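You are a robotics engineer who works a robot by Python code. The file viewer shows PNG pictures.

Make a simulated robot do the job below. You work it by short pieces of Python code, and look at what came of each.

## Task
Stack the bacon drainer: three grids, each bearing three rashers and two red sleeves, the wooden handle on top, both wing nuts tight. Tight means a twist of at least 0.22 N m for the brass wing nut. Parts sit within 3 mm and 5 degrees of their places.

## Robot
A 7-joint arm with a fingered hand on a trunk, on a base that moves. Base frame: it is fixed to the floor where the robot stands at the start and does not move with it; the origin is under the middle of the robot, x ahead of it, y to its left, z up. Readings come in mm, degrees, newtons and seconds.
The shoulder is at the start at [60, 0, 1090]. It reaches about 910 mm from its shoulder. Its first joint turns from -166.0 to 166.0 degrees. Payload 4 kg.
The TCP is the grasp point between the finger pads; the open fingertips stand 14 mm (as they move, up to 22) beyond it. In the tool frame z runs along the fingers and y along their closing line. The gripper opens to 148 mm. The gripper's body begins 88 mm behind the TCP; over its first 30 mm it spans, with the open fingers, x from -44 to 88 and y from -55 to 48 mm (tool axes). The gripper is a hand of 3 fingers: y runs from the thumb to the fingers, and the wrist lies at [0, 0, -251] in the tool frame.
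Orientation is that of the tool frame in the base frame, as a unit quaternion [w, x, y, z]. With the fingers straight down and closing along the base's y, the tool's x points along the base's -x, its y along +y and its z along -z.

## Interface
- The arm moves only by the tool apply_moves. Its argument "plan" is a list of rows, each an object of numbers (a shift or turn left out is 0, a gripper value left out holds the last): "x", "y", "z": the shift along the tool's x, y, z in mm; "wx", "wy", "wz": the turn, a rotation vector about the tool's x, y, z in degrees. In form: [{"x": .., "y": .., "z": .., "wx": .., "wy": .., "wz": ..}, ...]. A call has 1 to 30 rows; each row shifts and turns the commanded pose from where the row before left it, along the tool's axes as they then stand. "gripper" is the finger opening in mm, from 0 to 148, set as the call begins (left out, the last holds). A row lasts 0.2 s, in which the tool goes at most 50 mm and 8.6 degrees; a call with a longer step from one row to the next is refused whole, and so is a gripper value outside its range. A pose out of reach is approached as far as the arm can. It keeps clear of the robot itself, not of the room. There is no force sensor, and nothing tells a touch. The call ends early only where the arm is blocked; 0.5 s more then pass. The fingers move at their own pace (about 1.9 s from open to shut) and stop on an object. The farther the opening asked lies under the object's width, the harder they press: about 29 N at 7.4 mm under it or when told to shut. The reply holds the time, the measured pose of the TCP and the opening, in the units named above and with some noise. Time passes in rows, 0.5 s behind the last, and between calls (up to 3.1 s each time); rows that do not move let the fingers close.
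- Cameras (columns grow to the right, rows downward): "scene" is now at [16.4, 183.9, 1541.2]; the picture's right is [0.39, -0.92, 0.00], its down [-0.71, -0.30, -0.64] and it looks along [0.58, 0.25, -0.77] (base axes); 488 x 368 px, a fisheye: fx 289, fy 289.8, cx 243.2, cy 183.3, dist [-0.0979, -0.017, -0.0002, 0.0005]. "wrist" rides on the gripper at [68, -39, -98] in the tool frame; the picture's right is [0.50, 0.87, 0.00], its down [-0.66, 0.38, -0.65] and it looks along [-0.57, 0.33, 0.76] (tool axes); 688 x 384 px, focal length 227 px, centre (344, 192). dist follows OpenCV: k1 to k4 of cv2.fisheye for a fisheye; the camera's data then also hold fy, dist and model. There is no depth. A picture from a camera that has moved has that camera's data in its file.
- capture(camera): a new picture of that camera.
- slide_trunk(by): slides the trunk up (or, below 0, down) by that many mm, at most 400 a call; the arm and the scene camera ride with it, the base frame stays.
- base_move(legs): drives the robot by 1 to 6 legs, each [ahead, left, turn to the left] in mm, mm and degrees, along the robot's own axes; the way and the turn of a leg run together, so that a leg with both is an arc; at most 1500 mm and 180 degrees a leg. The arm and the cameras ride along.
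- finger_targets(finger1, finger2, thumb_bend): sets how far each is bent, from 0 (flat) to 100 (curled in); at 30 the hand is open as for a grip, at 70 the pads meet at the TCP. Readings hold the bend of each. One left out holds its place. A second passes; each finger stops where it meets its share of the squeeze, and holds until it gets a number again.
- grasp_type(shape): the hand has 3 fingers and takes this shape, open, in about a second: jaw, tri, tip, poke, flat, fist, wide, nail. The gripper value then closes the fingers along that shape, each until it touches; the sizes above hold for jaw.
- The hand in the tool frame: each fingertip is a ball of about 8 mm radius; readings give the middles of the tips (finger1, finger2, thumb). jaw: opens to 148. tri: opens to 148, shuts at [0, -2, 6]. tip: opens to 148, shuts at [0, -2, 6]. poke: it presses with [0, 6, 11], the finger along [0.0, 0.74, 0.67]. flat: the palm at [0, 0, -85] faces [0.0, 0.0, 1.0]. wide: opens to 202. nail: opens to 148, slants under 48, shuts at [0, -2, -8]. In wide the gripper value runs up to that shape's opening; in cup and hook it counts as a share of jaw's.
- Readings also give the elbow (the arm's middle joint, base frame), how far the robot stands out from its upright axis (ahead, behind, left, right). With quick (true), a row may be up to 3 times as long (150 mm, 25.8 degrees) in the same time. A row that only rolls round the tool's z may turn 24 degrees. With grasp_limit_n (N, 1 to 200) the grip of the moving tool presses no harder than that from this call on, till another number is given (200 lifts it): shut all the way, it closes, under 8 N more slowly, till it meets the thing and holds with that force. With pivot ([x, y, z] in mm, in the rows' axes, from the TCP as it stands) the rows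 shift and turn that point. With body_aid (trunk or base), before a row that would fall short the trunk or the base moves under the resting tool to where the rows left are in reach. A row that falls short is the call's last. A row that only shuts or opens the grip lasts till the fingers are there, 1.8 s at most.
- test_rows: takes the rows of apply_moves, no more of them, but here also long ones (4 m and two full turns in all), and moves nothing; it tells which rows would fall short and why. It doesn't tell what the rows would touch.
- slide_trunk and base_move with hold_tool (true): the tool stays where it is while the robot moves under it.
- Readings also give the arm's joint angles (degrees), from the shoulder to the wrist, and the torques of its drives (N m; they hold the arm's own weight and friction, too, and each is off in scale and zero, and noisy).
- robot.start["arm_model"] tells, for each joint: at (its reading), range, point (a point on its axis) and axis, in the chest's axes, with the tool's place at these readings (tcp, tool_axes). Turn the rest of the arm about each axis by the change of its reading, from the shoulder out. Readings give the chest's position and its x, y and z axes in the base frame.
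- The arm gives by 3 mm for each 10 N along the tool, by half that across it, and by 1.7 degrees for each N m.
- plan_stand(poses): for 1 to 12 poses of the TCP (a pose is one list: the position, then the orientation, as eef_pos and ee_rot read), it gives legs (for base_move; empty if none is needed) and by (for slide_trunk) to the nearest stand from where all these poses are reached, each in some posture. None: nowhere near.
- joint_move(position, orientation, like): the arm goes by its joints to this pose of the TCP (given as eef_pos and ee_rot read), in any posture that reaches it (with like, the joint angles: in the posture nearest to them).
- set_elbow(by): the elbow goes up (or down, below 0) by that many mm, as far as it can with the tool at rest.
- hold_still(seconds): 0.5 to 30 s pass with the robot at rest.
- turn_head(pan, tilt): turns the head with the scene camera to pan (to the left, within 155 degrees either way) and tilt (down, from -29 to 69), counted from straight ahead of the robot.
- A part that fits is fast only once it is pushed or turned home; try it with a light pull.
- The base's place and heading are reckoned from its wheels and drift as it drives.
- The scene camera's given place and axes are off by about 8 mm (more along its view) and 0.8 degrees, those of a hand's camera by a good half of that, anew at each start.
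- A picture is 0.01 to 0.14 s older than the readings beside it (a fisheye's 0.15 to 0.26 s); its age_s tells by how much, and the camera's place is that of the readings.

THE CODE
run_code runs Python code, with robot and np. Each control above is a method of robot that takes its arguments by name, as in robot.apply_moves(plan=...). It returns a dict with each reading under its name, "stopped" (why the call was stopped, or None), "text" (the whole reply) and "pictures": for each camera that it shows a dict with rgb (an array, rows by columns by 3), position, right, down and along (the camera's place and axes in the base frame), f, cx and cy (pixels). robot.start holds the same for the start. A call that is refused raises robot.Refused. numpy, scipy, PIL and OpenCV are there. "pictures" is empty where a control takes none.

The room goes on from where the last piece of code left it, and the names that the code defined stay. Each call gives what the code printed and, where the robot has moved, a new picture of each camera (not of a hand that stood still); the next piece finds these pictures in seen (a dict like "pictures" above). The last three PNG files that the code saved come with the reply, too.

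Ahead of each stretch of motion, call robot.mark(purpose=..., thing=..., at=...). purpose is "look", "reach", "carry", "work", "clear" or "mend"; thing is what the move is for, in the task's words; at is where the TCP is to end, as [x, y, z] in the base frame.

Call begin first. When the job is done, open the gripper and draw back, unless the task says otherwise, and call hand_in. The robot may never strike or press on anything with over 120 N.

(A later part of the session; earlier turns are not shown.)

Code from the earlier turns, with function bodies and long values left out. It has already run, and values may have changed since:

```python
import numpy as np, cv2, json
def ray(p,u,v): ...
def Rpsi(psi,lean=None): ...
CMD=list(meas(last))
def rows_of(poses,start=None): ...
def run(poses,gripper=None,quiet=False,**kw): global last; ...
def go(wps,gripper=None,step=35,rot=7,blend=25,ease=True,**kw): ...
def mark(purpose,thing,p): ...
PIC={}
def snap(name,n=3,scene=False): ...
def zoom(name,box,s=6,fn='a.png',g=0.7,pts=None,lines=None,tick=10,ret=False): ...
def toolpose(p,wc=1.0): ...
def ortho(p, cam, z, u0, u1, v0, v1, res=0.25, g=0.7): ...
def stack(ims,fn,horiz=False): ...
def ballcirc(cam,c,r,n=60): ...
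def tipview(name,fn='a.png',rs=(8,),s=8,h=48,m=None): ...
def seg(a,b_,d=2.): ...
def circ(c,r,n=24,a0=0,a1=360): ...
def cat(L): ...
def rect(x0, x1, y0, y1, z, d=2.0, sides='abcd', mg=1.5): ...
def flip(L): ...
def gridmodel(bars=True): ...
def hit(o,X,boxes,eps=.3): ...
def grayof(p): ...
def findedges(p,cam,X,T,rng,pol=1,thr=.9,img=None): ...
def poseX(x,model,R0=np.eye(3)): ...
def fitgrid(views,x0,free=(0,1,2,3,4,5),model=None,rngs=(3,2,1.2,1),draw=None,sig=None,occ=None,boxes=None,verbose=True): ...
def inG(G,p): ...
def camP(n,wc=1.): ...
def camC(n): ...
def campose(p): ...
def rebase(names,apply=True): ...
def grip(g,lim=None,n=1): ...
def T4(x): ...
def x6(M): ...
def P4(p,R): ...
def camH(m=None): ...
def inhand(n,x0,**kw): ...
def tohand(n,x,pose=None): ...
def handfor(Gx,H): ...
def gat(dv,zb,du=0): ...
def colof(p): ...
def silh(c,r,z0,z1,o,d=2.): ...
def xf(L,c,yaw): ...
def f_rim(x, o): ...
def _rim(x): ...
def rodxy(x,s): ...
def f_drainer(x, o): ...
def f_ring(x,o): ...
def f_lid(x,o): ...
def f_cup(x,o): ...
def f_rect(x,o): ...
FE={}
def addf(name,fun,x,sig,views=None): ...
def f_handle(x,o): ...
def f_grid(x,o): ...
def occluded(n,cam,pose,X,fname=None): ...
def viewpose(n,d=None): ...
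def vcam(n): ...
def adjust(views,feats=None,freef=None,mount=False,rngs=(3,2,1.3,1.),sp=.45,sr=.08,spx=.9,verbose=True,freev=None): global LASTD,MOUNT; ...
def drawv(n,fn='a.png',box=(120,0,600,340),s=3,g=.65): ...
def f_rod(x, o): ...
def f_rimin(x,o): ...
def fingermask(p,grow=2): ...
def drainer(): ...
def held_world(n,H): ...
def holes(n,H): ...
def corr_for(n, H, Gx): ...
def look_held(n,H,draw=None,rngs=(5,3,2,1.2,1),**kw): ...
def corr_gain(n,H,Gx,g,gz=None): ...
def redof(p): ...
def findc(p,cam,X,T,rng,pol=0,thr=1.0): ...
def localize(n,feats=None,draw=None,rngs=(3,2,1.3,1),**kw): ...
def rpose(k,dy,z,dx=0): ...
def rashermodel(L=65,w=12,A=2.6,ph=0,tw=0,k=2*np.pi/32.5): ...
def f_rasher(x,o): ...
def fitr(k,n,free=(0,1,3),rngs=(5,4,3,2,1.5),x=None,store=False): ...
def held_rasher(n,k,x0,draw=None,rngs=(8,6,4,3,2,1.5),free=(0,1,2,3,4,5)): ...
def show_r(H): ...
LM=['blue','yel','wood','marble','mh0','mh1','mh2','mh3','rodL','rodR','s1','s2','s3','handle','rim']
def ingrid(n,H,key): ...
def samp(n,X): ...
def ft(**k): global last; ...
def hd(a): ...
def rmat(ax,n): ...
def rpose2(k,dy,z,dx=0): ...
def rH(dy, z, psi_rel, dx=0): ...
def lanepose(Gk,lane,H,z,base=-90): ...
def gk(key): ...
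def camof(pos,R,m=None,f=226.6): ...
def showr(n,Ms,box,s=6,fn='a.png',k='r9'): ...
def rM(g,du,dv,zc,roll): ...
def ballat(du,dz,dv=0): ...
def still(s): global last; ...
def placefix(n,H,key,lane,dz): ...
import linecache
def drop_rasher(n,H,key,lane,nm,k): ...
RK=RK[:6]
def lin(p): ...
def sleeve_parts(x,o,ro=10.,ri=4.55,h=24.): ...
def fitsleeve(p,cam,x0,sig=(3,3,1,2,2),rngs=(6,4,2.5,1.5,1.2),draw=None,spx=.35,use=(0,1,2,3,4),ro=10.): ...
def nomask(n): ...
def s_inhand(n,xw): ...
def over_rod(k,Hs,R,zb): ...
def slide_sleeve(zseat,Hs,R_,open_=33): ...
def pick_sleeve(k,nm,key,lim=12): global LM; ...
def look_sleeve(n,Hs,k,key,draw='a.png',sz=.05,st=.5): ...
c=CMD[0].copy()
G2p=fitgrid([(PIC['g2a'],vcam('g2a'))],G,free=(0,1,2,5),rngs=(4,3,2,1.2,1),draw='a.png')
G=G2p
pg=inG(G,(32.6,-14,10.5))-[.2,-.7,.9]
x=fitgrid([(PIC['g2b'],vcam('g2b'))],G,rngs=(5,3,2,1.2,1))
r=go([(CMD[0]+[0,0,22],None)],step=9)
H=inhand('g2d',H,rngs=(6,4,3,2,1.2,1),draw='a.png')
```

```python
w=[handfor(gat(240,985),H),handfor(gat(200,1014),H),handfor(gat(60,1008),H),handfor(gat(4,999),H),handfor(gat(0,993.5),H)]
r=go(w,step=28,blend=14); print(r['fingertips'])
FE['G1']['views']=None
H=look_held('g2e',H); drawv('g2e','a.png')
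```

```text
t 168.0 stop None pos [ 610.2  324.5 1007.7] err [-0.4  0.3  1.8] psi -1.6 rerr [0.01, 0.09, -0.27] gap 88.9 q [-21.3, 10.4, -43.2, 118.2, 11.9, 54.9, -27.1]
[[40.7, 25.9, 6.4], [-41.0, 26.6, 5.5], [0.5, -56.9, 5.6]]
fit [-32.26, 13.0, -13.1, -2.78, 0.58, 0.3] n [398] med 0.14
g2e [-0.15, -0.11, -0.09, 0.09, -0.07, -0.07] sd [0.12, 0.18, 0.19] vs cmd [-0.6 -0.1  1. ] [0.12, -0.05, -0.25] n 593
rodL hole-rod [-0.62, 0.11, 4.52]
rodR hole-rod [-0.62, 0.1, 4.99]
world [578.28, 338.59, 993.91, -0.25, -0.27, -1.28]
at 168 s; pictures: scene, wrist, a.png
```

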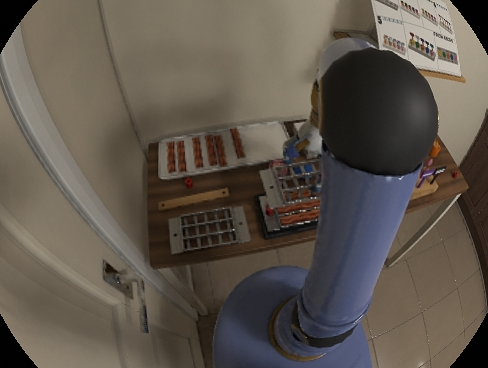

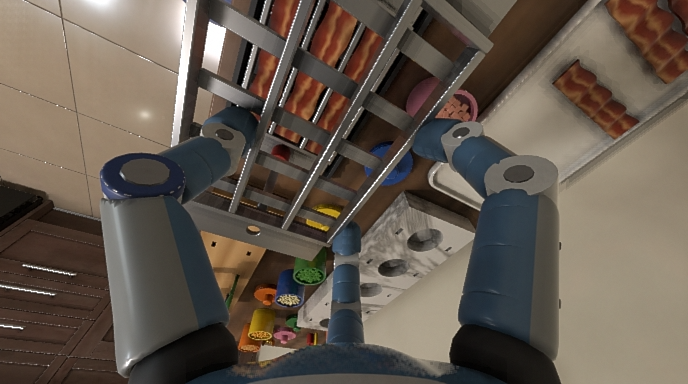

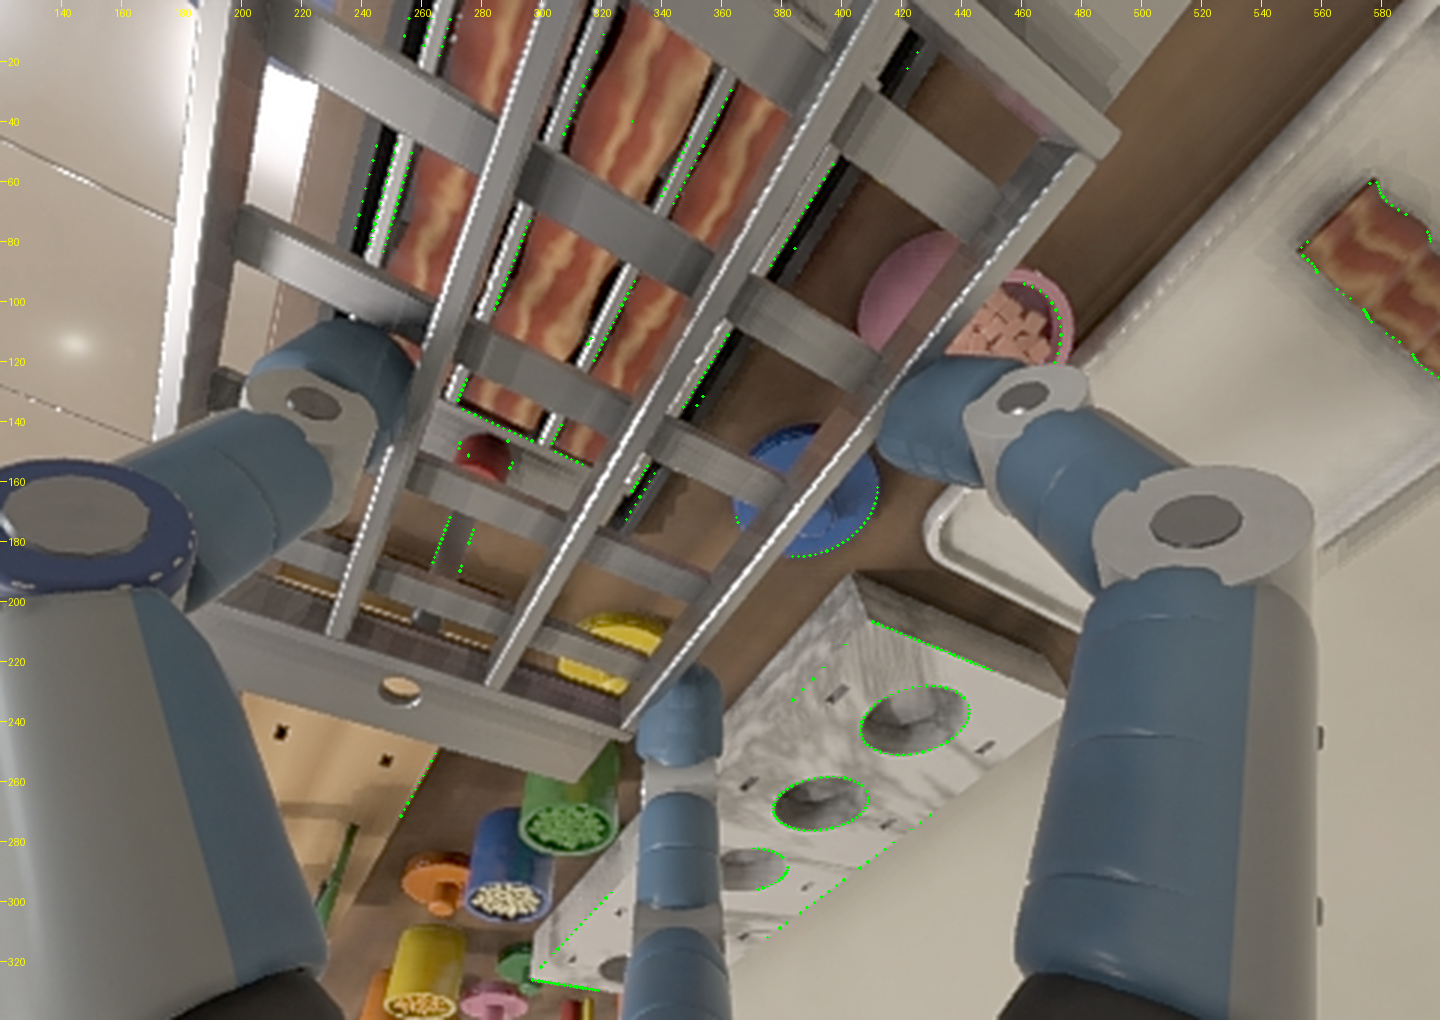

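```python
r=run([(CMD[0]+[.3,0,-3.3],CMD[1])])
H=look_held('g2f',H,rngs=(2,1.2,1))
```

```text
t 168.6 stop None pos [ 611.2  323.5 1004.9] err [ 0.3 -0.7  2.3] psi -1.5 rerr [0.07, -0.01, -0.18] gap 88.9 q [-21.2, 10.7, -43.1, 118.6, 12.1, 54.2, -27.2]
fit [-32.33, 13.0, -13.09, -2.77, 0.56, 0.14] n [422] med 0.13
g2f [-0.43, 0.76, -0.37, 0.02, -0.06, -0.05] sd [0.12, 0.19, 0.18] vs cmd [-0.5  0.2  0.6] [0.03, -0.04, -0.23] n 586
rodL hole-rod [-0.02, 0.37, 0.68]
rodR hole-rod [-0.46, 0.37, 1.4]
world [578.67, 338.85, 990.2, -0.33, -0.28, -1.42]
at 169 s; pictures: scene, wrist
```

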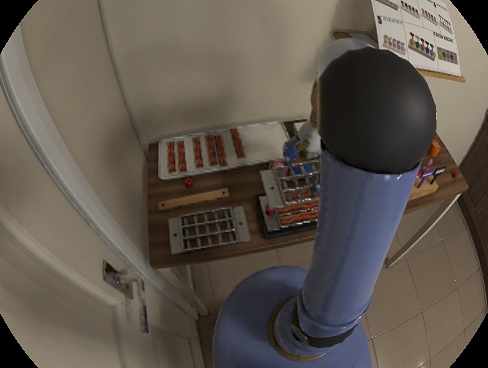

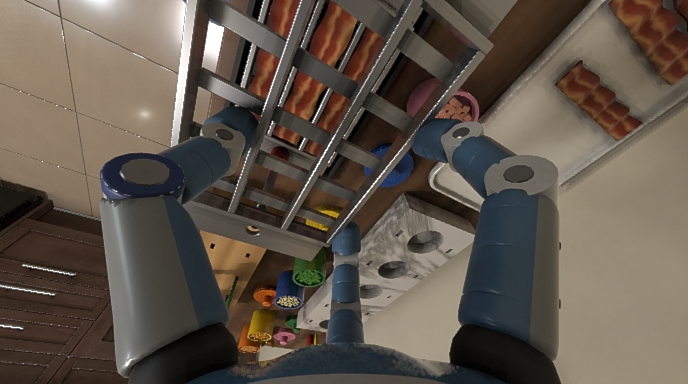

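```python
c=CMD[0]+[.05,-.15,0]
r=run([(c+[0,0,-2.2],CMD[1]),(c+[0,0,-5],CMD[1])]); print(r['fingertips'])
H=look_held('g2g',H,rngs=(3,2,1.2,1)); drawv('g2g','a.png',(190,170,330,270),9)
```

```text
t 169.2 stop None pos [610.6 325.2 999.2] err [-0.4  1.1  1.6] psi -1.5 rerr [0.07, -0.01, -0.18] gap 88.9 q [-20.9, 11.3, -42.9, 118.9, 12.7, 53.5, -27.8]
[[40.7, 25.9, 6.4], [-41.6, 26.9, 6.0], [0.5, -56.9, 5.6]]
fit [-32.33, 13.01, -13.06, -2.79, 0.6, 0.13] n [434] med 0.13
g2g [-0.07, 0.17, -0.27, 0.04, -0.08, -0.09] sd [0.12, 0.18, 0.18] vs cmd [-0.2  0.5  1.3] [0.03, -0.1, -0.22] n 577
rodL hole-rod [0.32, 0.51, -3.55]
rodR hole-rod [-0.12, 0.5, -2.81]
world [579.01, 338.99, 985.98, -0.34, -0.29, -1.43]
at 169 s; pictures: scene, wrist, a.png
```

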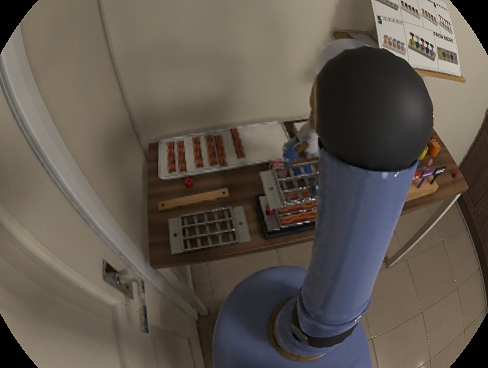

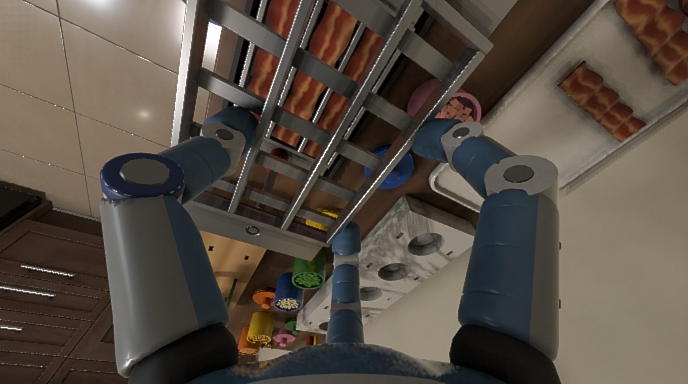

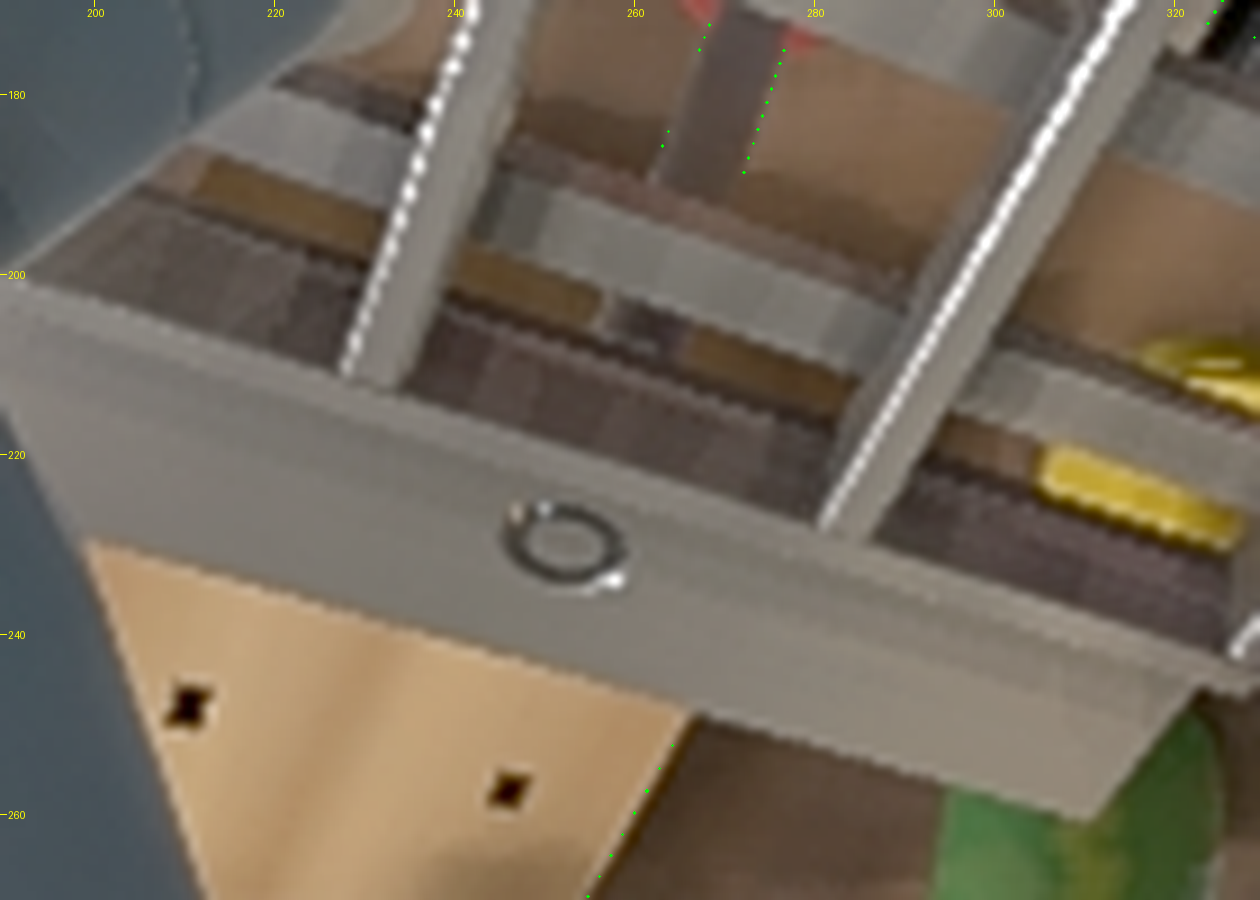

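```python
c=CMD[0].copy()
r=go([(c+[-.2,-.2,-10],None),(c+[-.4,-.3,-77.6],None)],step=14,blend=0); print(r['fingertips'],r['joint torques'])
H=look_held('g2h',H,rngs=(3,2,1.2,1))
```

```text
t 170.9 stop None pos [610.7 323.  921.4] err [ 0.2 -0.7  1.4] psi -1.6 rerr [-0.03, -0.07, -0.27] gap 89.0 q [-14.6, 20.7, -37.5, 124.1, 22.9, 41.6, -37.3]
[[40.7, 25.9, 6.4], [-41.6, 26.9, 6.0], [0.5, -56.9, 5.6]] [0.49, -10.38, -1.79, -4.94, 0.07, 0.11, -0.02]
fit [-32.29, 12.99, -13.24, -2.85, 0.54, 0.23] n [481] med 0.14
g2h [0.0, -0.03, -0.07, -0.02, -0.03, -0.05] sd [0.07, 0.23, 0.14] vs cmd [-0.3 -1.1  1.2] [-0.02, -0.05, -0.26] n 259
rodL hole-rod [-0.26, -1.36, -81.64]
rodR hole-rod [-0.5, -1.37, -80.53]
world [578.52, 337.11, 908.08, -0.46, -0.31, -1.36]
at 171 s; pictures: scene, wrist
```

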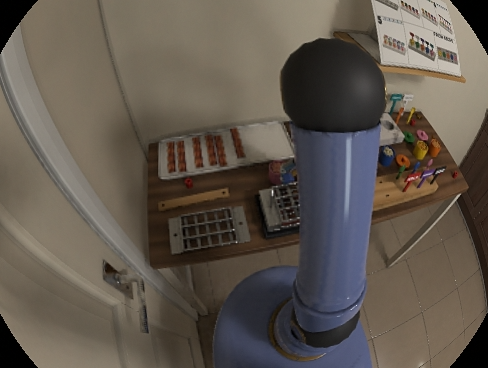

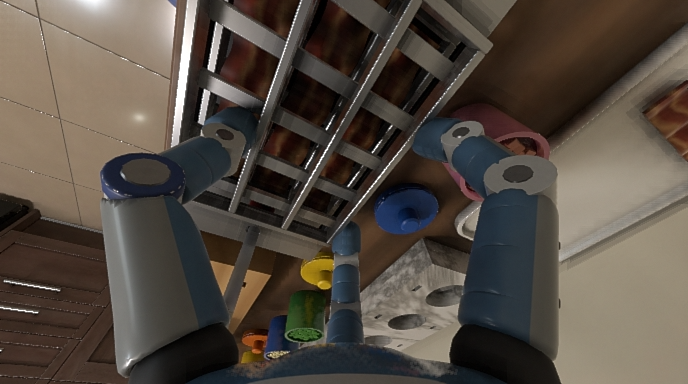

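```python
mark('clear','grid',CMD[0]+[0,0,50])
r=grip(112); snap('g2i',4)
G1=FE.pop('G1'); L1=FE.pop('L1'); R1=FE.pop('R1')
Gx=inhand('g2i',H,rngs=(3,2,1.2,1)); PIC['g2i']['held']=[('grid',Gx)]
localize('g2i',feats=LM+['pink']+RK); holes('g2i',Gx); drawv('g2i','a.png')
```

```text
t 172.3 stop None pos [610.8 323.1 921.4] err [ 0.2 -0.6  1.4] psi -1.6 rerr [0.01, 0.09, -0.27] gap 110.5 q [-14.5, 20.8, -37.5, 124.0, 22.9, 41.7, -37.4]
tips [[55.2, 32.5, 6.0], [-54.6, 31.8, 6.3], [0.1, -63.6, 5.9]] [40.0, 40.0, 41.0]
fit [-32.52, 12.83, -13.77, -2.6, 0.47, 0.3] n [533] med 0.14
g2i [-0.19, 0.1, 0.1, -0.0, -0.01, -0.02] sd [0.14, 0.24, 0.21] vs cmd [-0.5 -0.9  1.4] [0.03, 0.05, -0.22] n 154
rodL hole-rod [-0.85, -1.28, -81.52]
rodR hole-rod [-0.76, -1.3, -81.31]
world [578.1, 337.19, 907.75, -0.16, -0.28, -1.25]
at 172 s; pictures: scene, wrist, a.png
```

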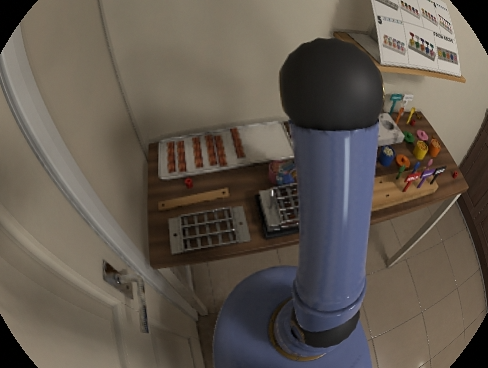

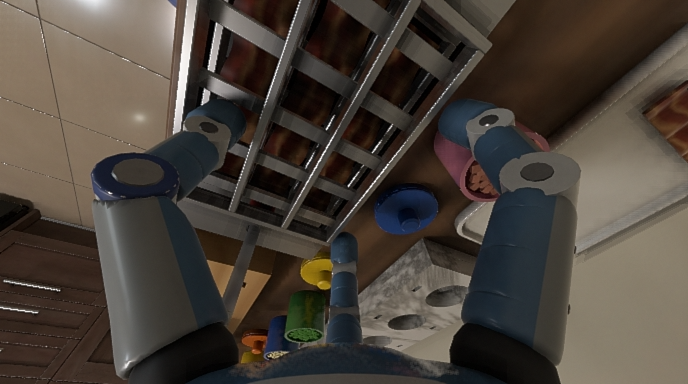

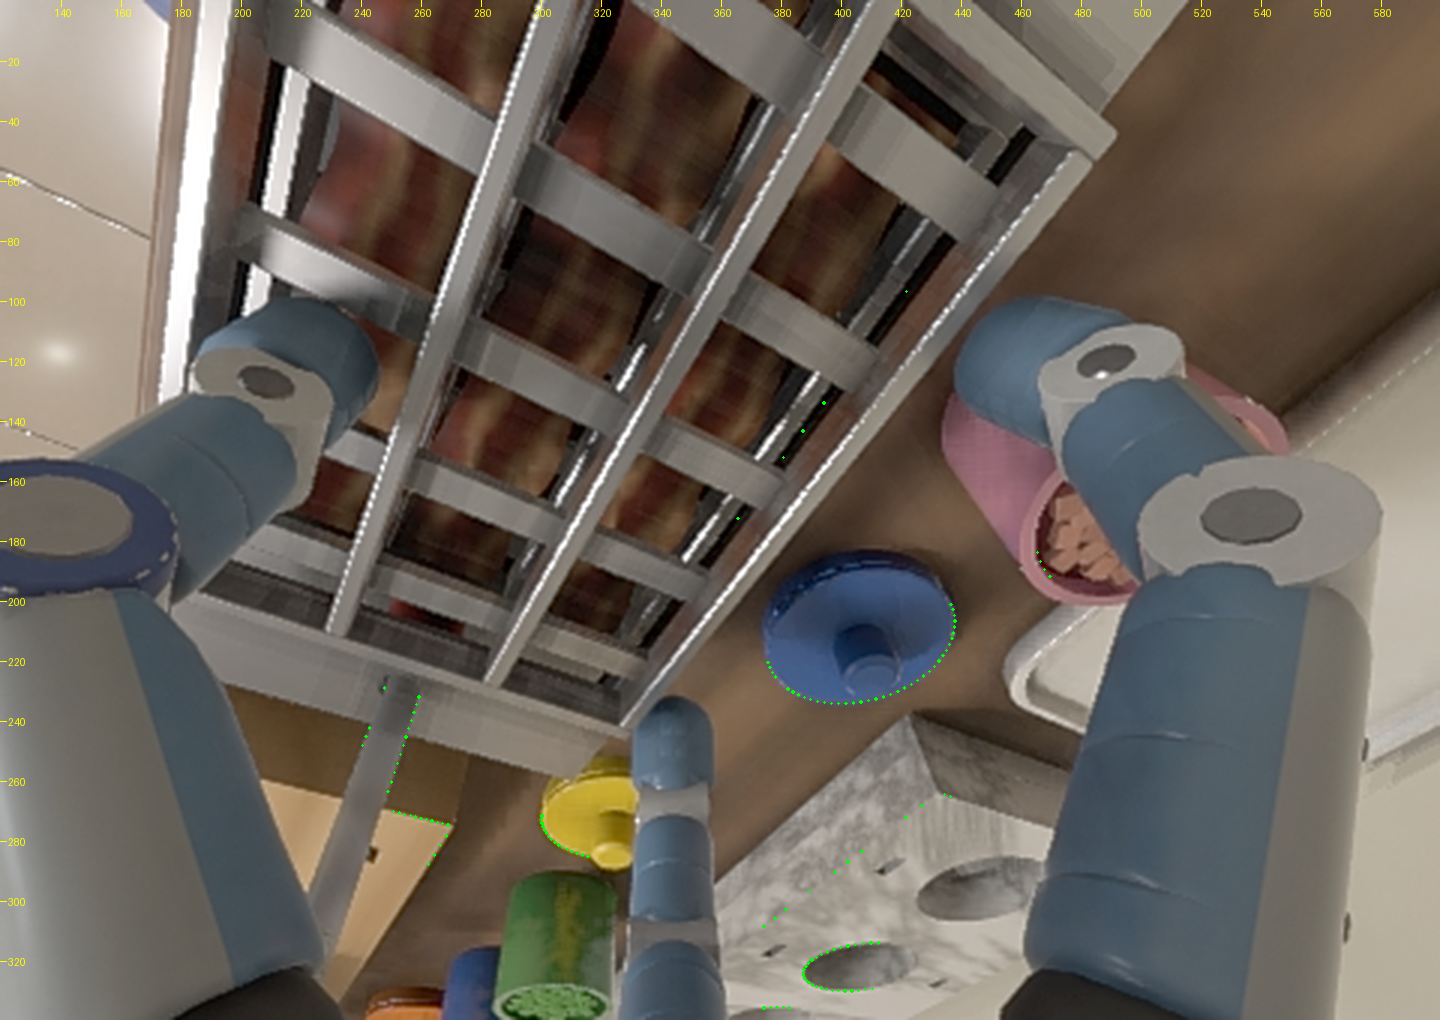

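```python
addf('G2',f_grid,[578.3,337.6,908.0,-1.3],[1,1,.5,.4])
FE['G2']['x']=np.array([578.1,337.2,907.8,-1.25])
def test(wps):
    r=robot.test_rows(plan=rows_of([(np.array(p,float),Rpsi(a)) for p,a in wps])); print(r['text'])
test([((650,335,955),0),((849,597,900),89),((849,597,860),89),((849,672,900),89),((849,672,860),89)])
cam0=camof(np.zeros(3),np.eye(3))
for nm,uvp,xo in [('dist',(244.5,141),9),('mid',(166,172),11)]:
    o,d=ray(cam0,*uvp); print(nm,o+d*(xo-o[0])/d[0])
print(PIC['r7g']['tips'])
for k in ('r4','r3','r2','r1'): print(k,FE[k]['x'][:4],fitr(k,['s3a','r7g','s2b'])[:4])
```

```text
every row is in reach
fingertips at the last pose, as now bent (base frame): [[453.0, 961.0, 856.0], [555.0, 1003.0, 857.0], [540.0, 893.0, 856.0]]
dist [  9.  -51.5 -16.6]
mid [ 11.  -63.4 -48.9]
[[ 27.3  15.9  -7.6]
 [-26.7  15.2  -8.2]
 [ -0.1 -30.4  -7.9]]
r4 [848.8 540.6 868.6  -1.1] [849.2 539.9 868.6  -0.6]
r3 [849.  582.9 869.7  -1.1] [848.6 582.8 869.7  -1.7]
r2 [846.3 636.8 868.2  -0.9] [846.2 637.6 868.2  -0.7]
r1 [849.2 669.5 869.4  -1.2] [850.1 670.  869.4  -1.1]
at 172 s; pictures: scene, wrist
```

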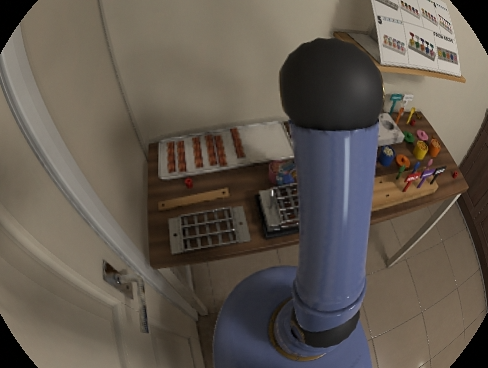

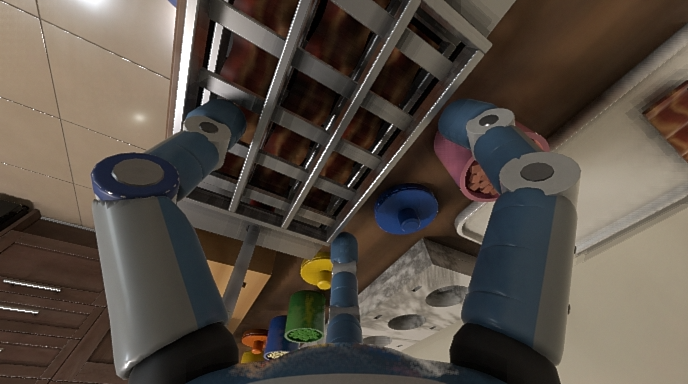

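```python
mark('clear','grid',(655,338,958))
c=CMD[0].copy()
r=go([(c+[0,0,26],None),((655,338,958),0)],step=24,blend=10)
p,ps_=rpose('r3',11.5,898)
mark('reach','rasher',rpose('r3',15,863)[0])
last=robot.grasp_type(shape='nail'); snap('r3z',3)
r=go([((740,410,955),35),(p+[-12,-18,28],84),(p,ps_)],gripper=44,step=38,rot=8,grasp_limit_n=12); print(r['shape'],r['fingertips'])
snap('r3a',4); localize('r3a',feats=LM+['pink']+RK)
for k in ('r4','r3','r2','r1'): print(k,FE[k]['x'][:4],fitr(k,'r3a')[:4],fitr(k,['r3a','s2b','s3a'],(0,1,2,3))[:4])
localize('r3a',feats=LM+['pink']+RK,verbose=False); drawv('r3a','a.png')
```

```text
t 173.7 stop None pos [653.6 338.3 960.4] err [-1.4  0.3  2.4] psi -0.0 rerr [0.13, -0.19, -0.04] gap 110.7 q [-19.2, 21.8, -38.0, 113.8, 17.5, 49.9, -28.5]
t 177.7 stop None pos [850.3 593.9 899. ] err [ 1.1 -0.4  1. ] psi 88.8 rerr [-0.09, 0.14, -0.04] gap 42.5 q [-20.7, 56.9, -10.2, 56.4, 9.3, 67.5, -77.6]
nail [[26.3, 14.5, -7.0], [-25.0, 15.1, -8.2], [0.4, -29.6, -8.3]]
r3a [0.48, -0.22, 0.56, 0.01, -0.02, -0.03] sd [0.1, 0.09, 0.12] vs cmd [ 1.2 -1.1  1.9] [-0.01, 0.07, -0.08] n 180
r4 [848.8 540.6 868.6  -1.1] [854.4 540.3 868.6  -1.4] [847.5 540.9 872.2  -0.7]
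r3 [849.  582.9 869.7  -1.1] [849.  583.5 869.7  -1.1] [849.  583.7 868.6  -1.2]
r2 [846.3 636.8 868.2  -0.9] [846.2 636.8 868.2  -0.7] [846.1 637.4 868.1  -0.5]
r1 [849.2 669.5 869.4  -1.2] [849.  669.3 869.4  -1.2] [847.6 668.1 870.9  -1.3]
at 178 s; pictures: scene, wrist, a.png
```

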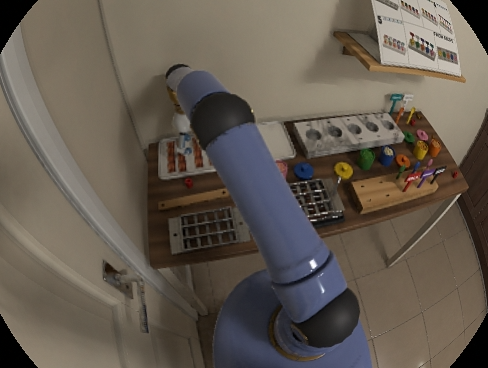

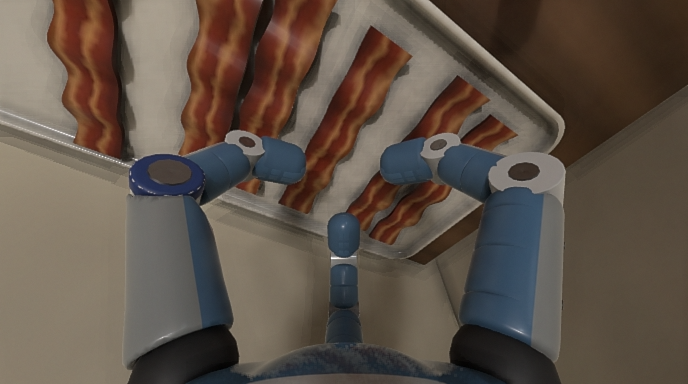

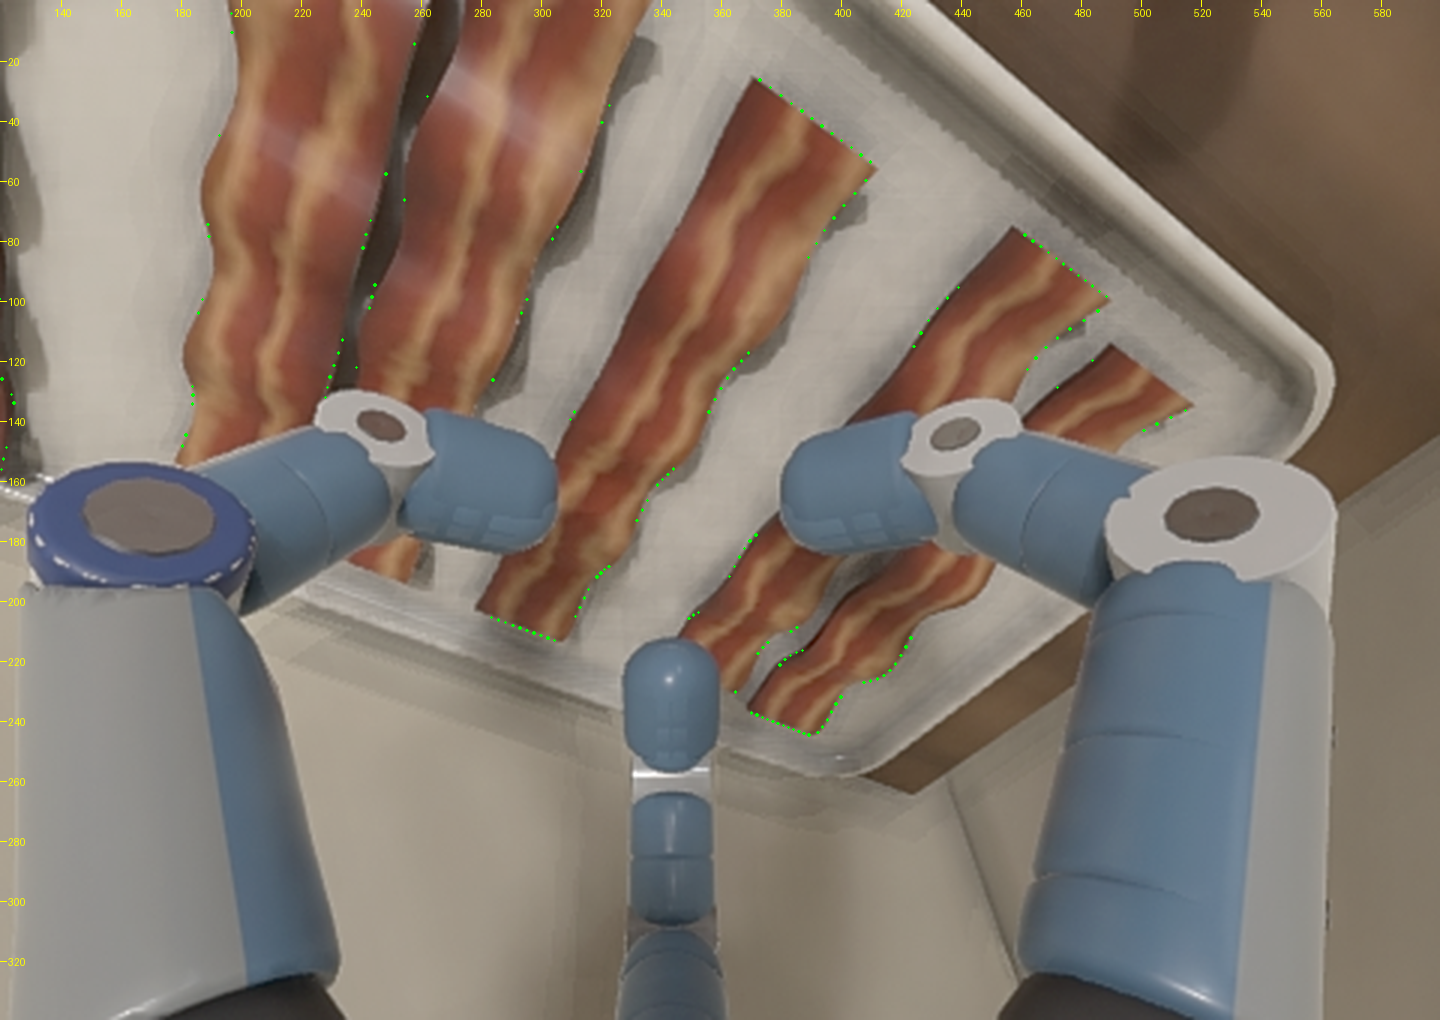

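```python
FE['r3']['x'][:4]=[849,583.5,868.6,-1.1]
ps_=rpose('r3',0,0)[1]; R_=Rpsi(ps_); off=np.array([-.8,.7,-1.4])
P=[rpose('r3',dy,z)[0]+off for dy,z in [(11,887),(11,875),(11,867.4),(13.3,866),(15.3,865.2)]]
r=run([(p,R_) for p in P]); print(r['fingertips'],r['joint torques'])
r=run([(P[-1],R_)]*2,gripper=0,grasp_limit_n=3.5); print(r['fingertips'],r['joint torques'])
snap('r3b',3); H=held_rasher('r3b','r3',rH(-6.5,3.5,0)); show_r(H)
zoom('r3b',(200,10,500,280),4,'a.png')
```

```text
t 178.9 stop None pos [848.2 600.3 866.3] err [-0.3  0.8  2.5] psi 88.8 rerr [-0.11, 0.02, -0.09] gap 43.1 q [-22.2, 59.7, -12.1, 57.7, 11.5, 63.7, -78.1]
[[26.3, 14.5, -7.0], [-26.4, 14.1, -8.1], [0.4, -29.6, -8.3]] [0.14, -17.07, -1.06, -5.32, 0.08, 0.0, 0.05]
t 180.2 stop None pos [848.8 599.2 867.4] err [ 0.3 -0.3  3.6] psi 88.7 rerr [0.0, 0.0, -0.2] gap 28.3 q [-22.1, 59.6, -12.0, 57.8, 11.6, 63.6, -78.2]
[[16.4, 10.0, -7.2], [-16.0, 9.4, -7.7], [0.3, -28.7, -7.5]] [0.98, -18.46, -1.3, -5.43, -0.11, 0.04, 0.0]
rasher in hand [-8.36, -0.77, 2.54, 0.43, -2.06, -90.53] n 87 med 0.37
yaw -90.6 pitch 1.0 roll 1.6
at 180 s; pictures: scene, wrist, a.png
```

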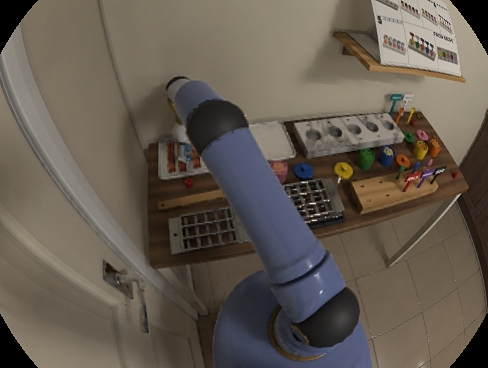

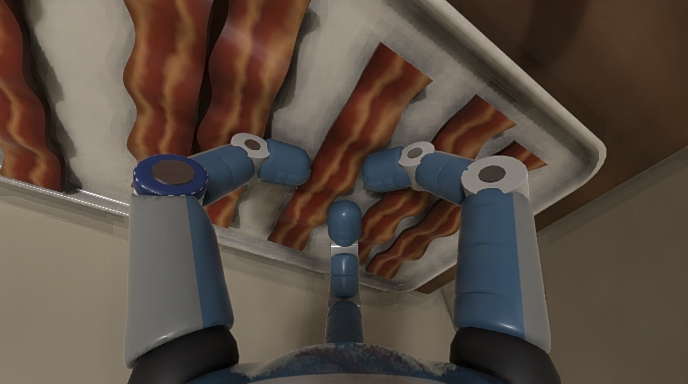

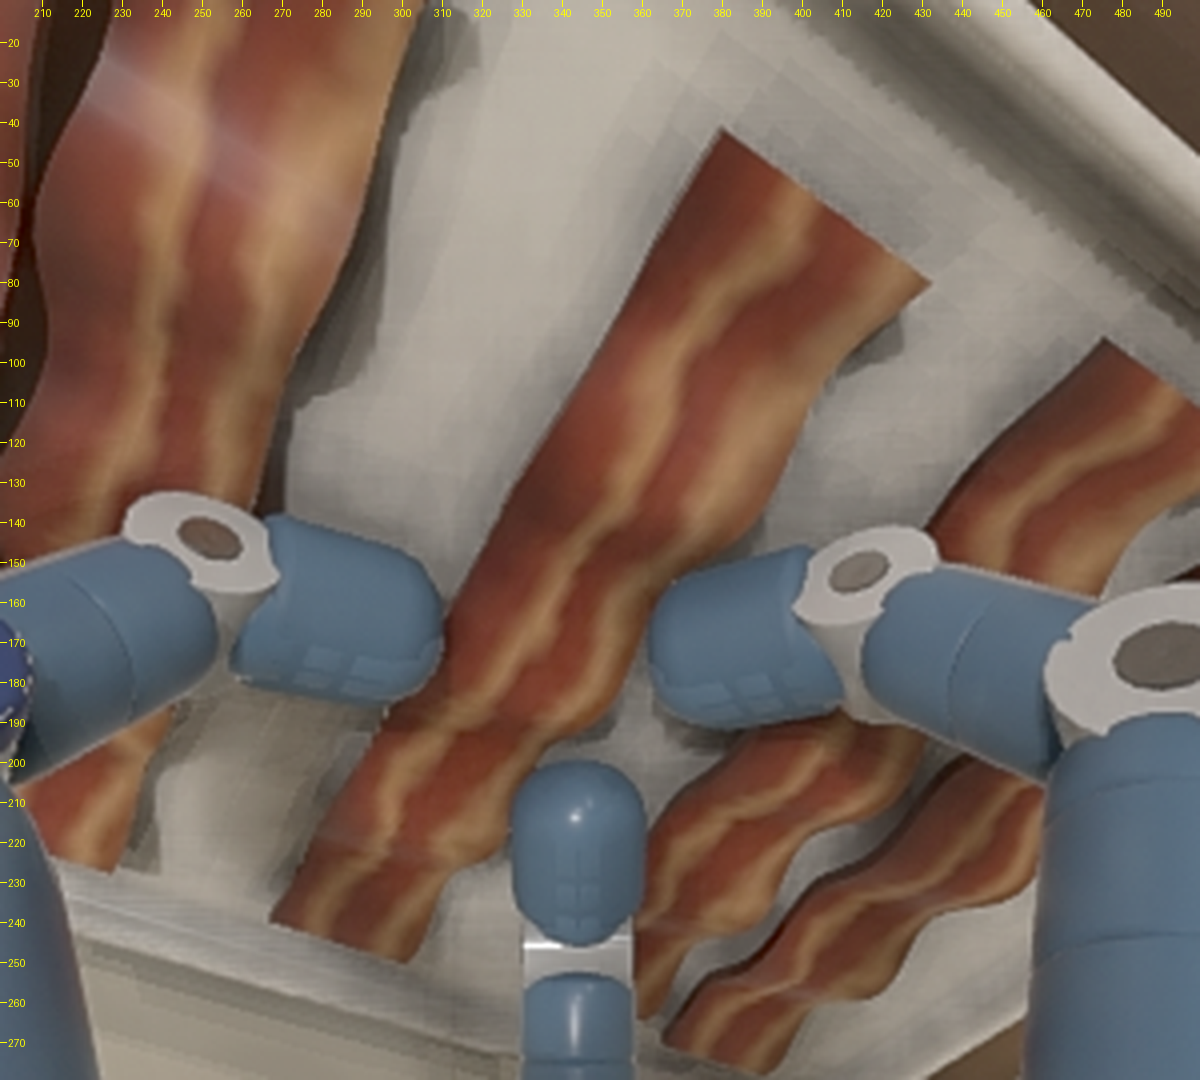

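```python
tp,tps=lanepose(gk('G2'),34,H,920)
mark('carry','rasher',tp)
c=CMD[0].copy()
r=run([(c+[0,dv,dz],R_) for dv,dz in ((1,-2.5),(1.5,-4.3),(1.5,-4.3),(1.5,2),(1.5,10),(1.5,18))]); print(r['fingertips'],r['joint torques'])
snap('r3c',3); H=held_rasher('r3c','r3',rH(-8.5,4.5,0)); show_r(H)
zoom('r3c',(200,10,500,280),4,'a.png')
```

```text
t 181.8 stop None pos [849.1 600.5 886.1] err [ 0.6 -0.5  4.3] psi 88.7 rerr [0.11, -0.02, -0.2] gap 28.9 q [-22.1, 58.3, -11.9, 57.1, 11.2, 65.6, -77.9]
[[6.3, 6.2, -7.8], [-10.9, 6.6, -10.1], [-0.3, -31.4, -7.1]] [0.21, -18.65, -1.15, -6.45, -0.02, 0.09, 0.06]
rasher in hand [-12.87, -3.54, 3.69, 3.65, -1.05, -94.4] n 79 med 0.36
yaw -94.4 pitch -1.7 roll 2.9
at 182 s; pictures: scene, wrist, a.png
```

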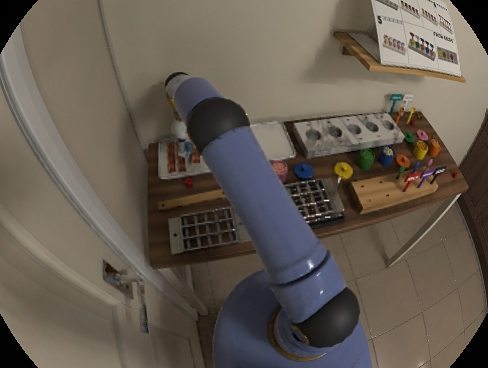

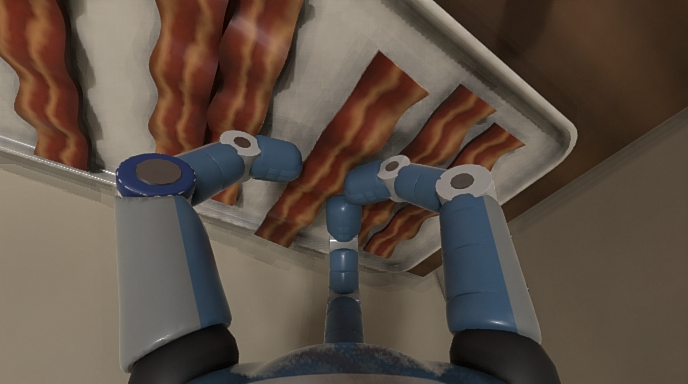

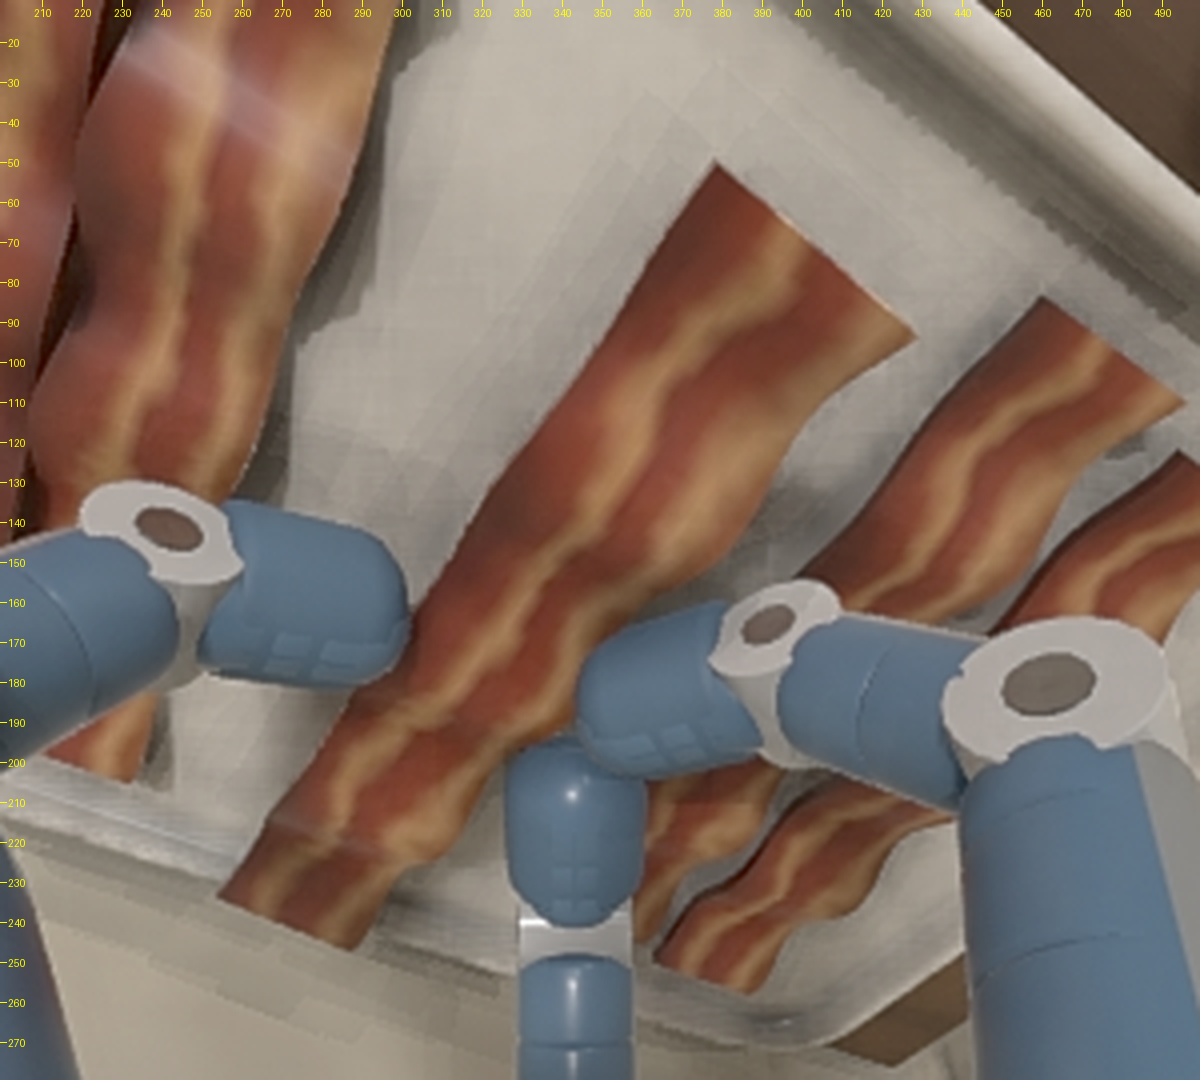

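```python
c=CMD[0].copy()
r=run([(c+[0,-3,dz],R_) for dz in (6,13)]); print(r['fingertips'],r['joint torques'],r['chest position'])
snap('r3d',3); H2=held_rasher('r3d','r3',H,rngs=(4,3,2,1.5)); show_r(H2)
stack([zoom(n,(230,20,480,280),3,ret=True) for n in ('r3c','r3d')],'a.png',True)
```

```text
t 182.7 stop None pos [848.6 597.  896.4] err [ 0.1 -1.   1.6] psi 88.7 rerr [0.11, -0.02, -0.2] gap 28.9 q [-21.7, 57.2, -11.8, 57.0, 10.9, 66.8, -78.1]
[[6.3, 6.2, -7.8], [-10.9, 6.6, -10.1], [-0.3, -31.4, -7.1]] [0.07, -18.68, -1.13, -6.53, -0.02, 0.09, 0.05] [17.1, 474.8, 1088.5]
rasher in hand [-12.74, -3.58, 3.23, 3.73, -1.69, -94.56] n 75 med 0.29
yaw -94.6 pitch -1.4 roll 3.4
at 183 s; pictures: scene, wrist, a.png
```

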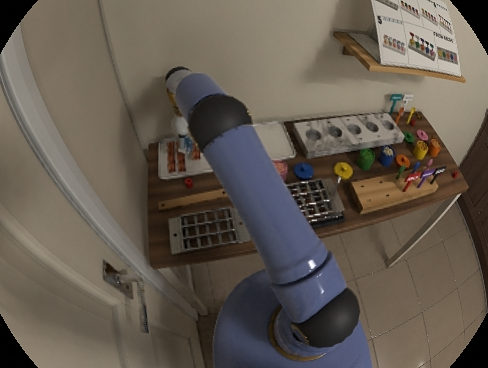

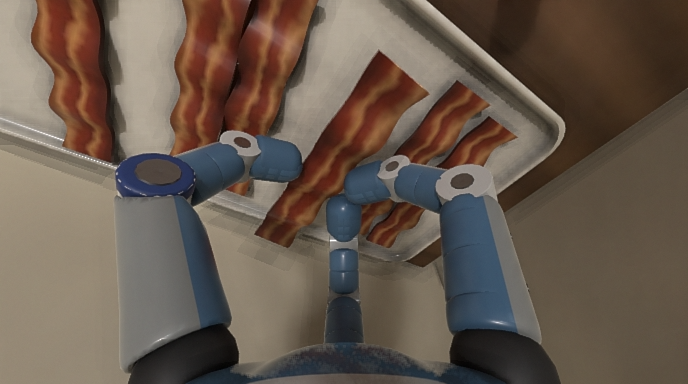

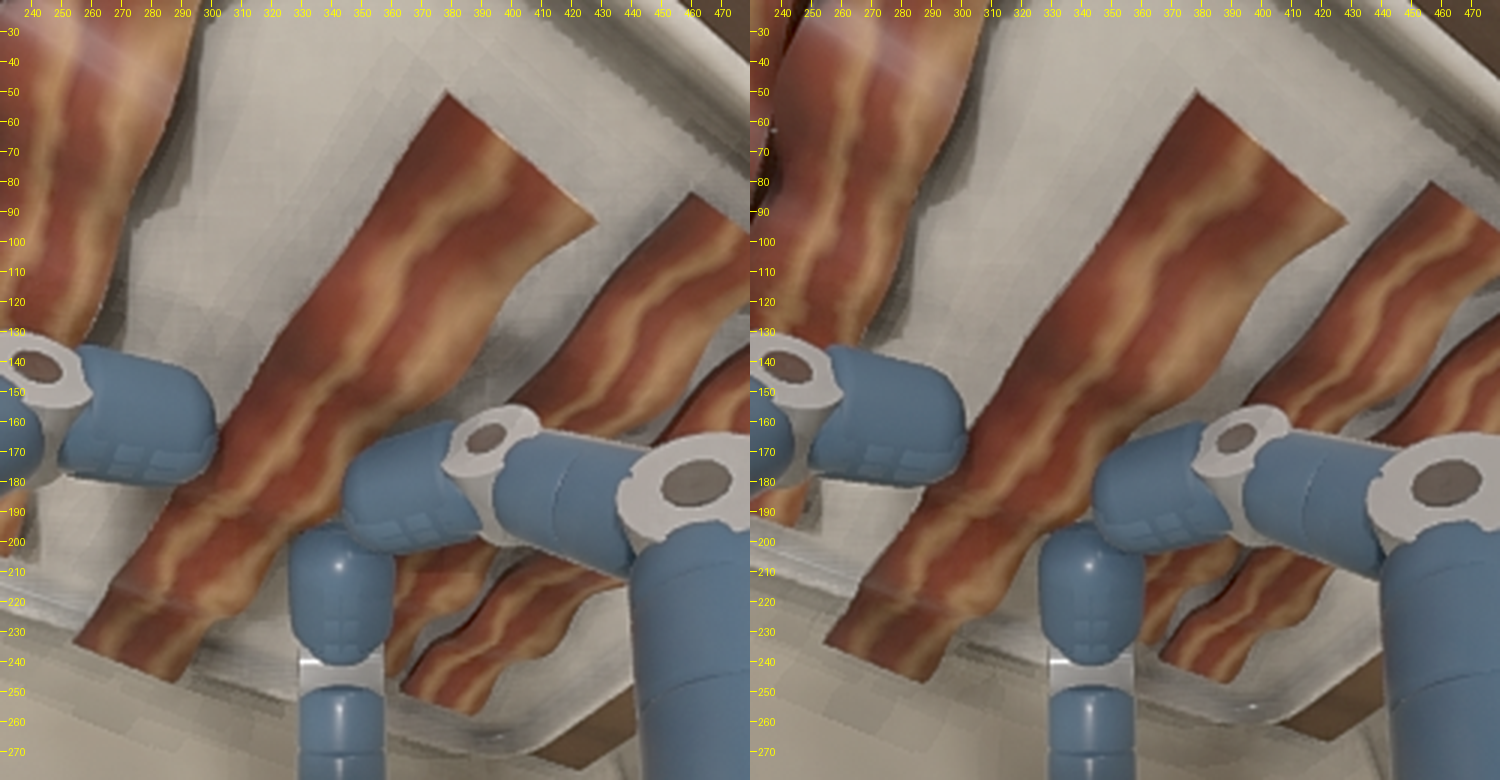

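```python
H=np.array([-12.8,-3.55,3.6,0,0,-94.5]); R3=FE.pop('r3'); RK.remove('r3'); FE['rX']=dict(R3,views=[])
def carry_rasher(H,key,lane,nm,via):
    g=gk(key); p,ps_=lanepose(g,lane,H,g[2]+21.5); print(p,ps_); zc=max(g[2]+42,935)
    r=go([(np.r_[v[:2],v[2] if len(v)>3 else zc],v[-1]) for v in via]+[((max(672,p[0]+40),343,zc),ps_+8),(p+[20,0,17],ps_),(p,ps_)],step=34,rot=8,blend=18); print(r['fingertips']); snap(nm,3)
    H2=held_rasher(nm,'rX',H,rngs=(4,3,2,1.5),free=(0,1,3,4,5)); show_r(H2)
    PIC[nm]['held']=[('rasher',H2)]
    localize(nm,feats=LM+['pink']); adjust([nm],feats=LM+['pink',key],freef=[key],rngs=(2,1.3,1)); M=ingrid(nm,H2,key); zoom(nm,(180,0,520,300),4,'a.png'); return H2
localize('r3z',feats=LM+['pink']+RK); adjust(['r3z','g2i'],feats=['G2'],freev=[])
FE['G2']['x0']=FE['G2']['x'].copy(); FE['G2']['sig']=np.array([.3,.3,.2,.1])
H2=carry_rasher(H,'G2',34,'r3e',[(832,570,925,84),(760,450,50)])
```

```text
r3z [-0.17, 0.36, 0.33, 0.06, -0.1, 0.0] sd [0.12, 0.14, 0.16] vs cmd [-0.8  0.2  1.9] [0.14, -0.26, 0.05] n 397
G2 [577.83, 337.7, 908.29, -1.3] med 0.23
[624.4 341.2 929.8] 3.2041506483973023
t 185.9 stop None pos [625.  343.1 931.6] err [0.6 1.9 1.8] psi 3.3 rerr [0.07, -0.09, 0.1] gap 28.9 q [-18.6, 20.5, -36.4, 121.6, 17.7, 43.0, -32.9]
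[[6.3, 6.2, -7.8], [-10.9, 6.6, -10.1], [0.5, -32.0, -8.1]]
rasher in hand [-12.27, -3.29, 3.6, 3.07, -0.34, -94.95] n 57 med 0.24
yaw -94.9 pitch -1.8 roll 2.1
r3e [0.43, 0.1, -0.03, -0.03, -0.02, 0.02] sd [0.16, 0.24, 0.19] vs cmd [0.3 1.1 1.5] [-0.01, -0.05, 0.13] n 164
r3e [0.35, -0.03, -0.21, -0.05, -0.04, 0.04] sd [0.14, 0.18, 0.15] vs cmd [0.3 1.  1.3] [-0.03, -0.08, 0.15] n 344
G2 [577.79, 337.7, 908.41, -1.34] med 0.14
in grid [34.8, 1.3, 26.3] yaw -0.2
at 186 s; pictures: scene, wrist, a.png
```

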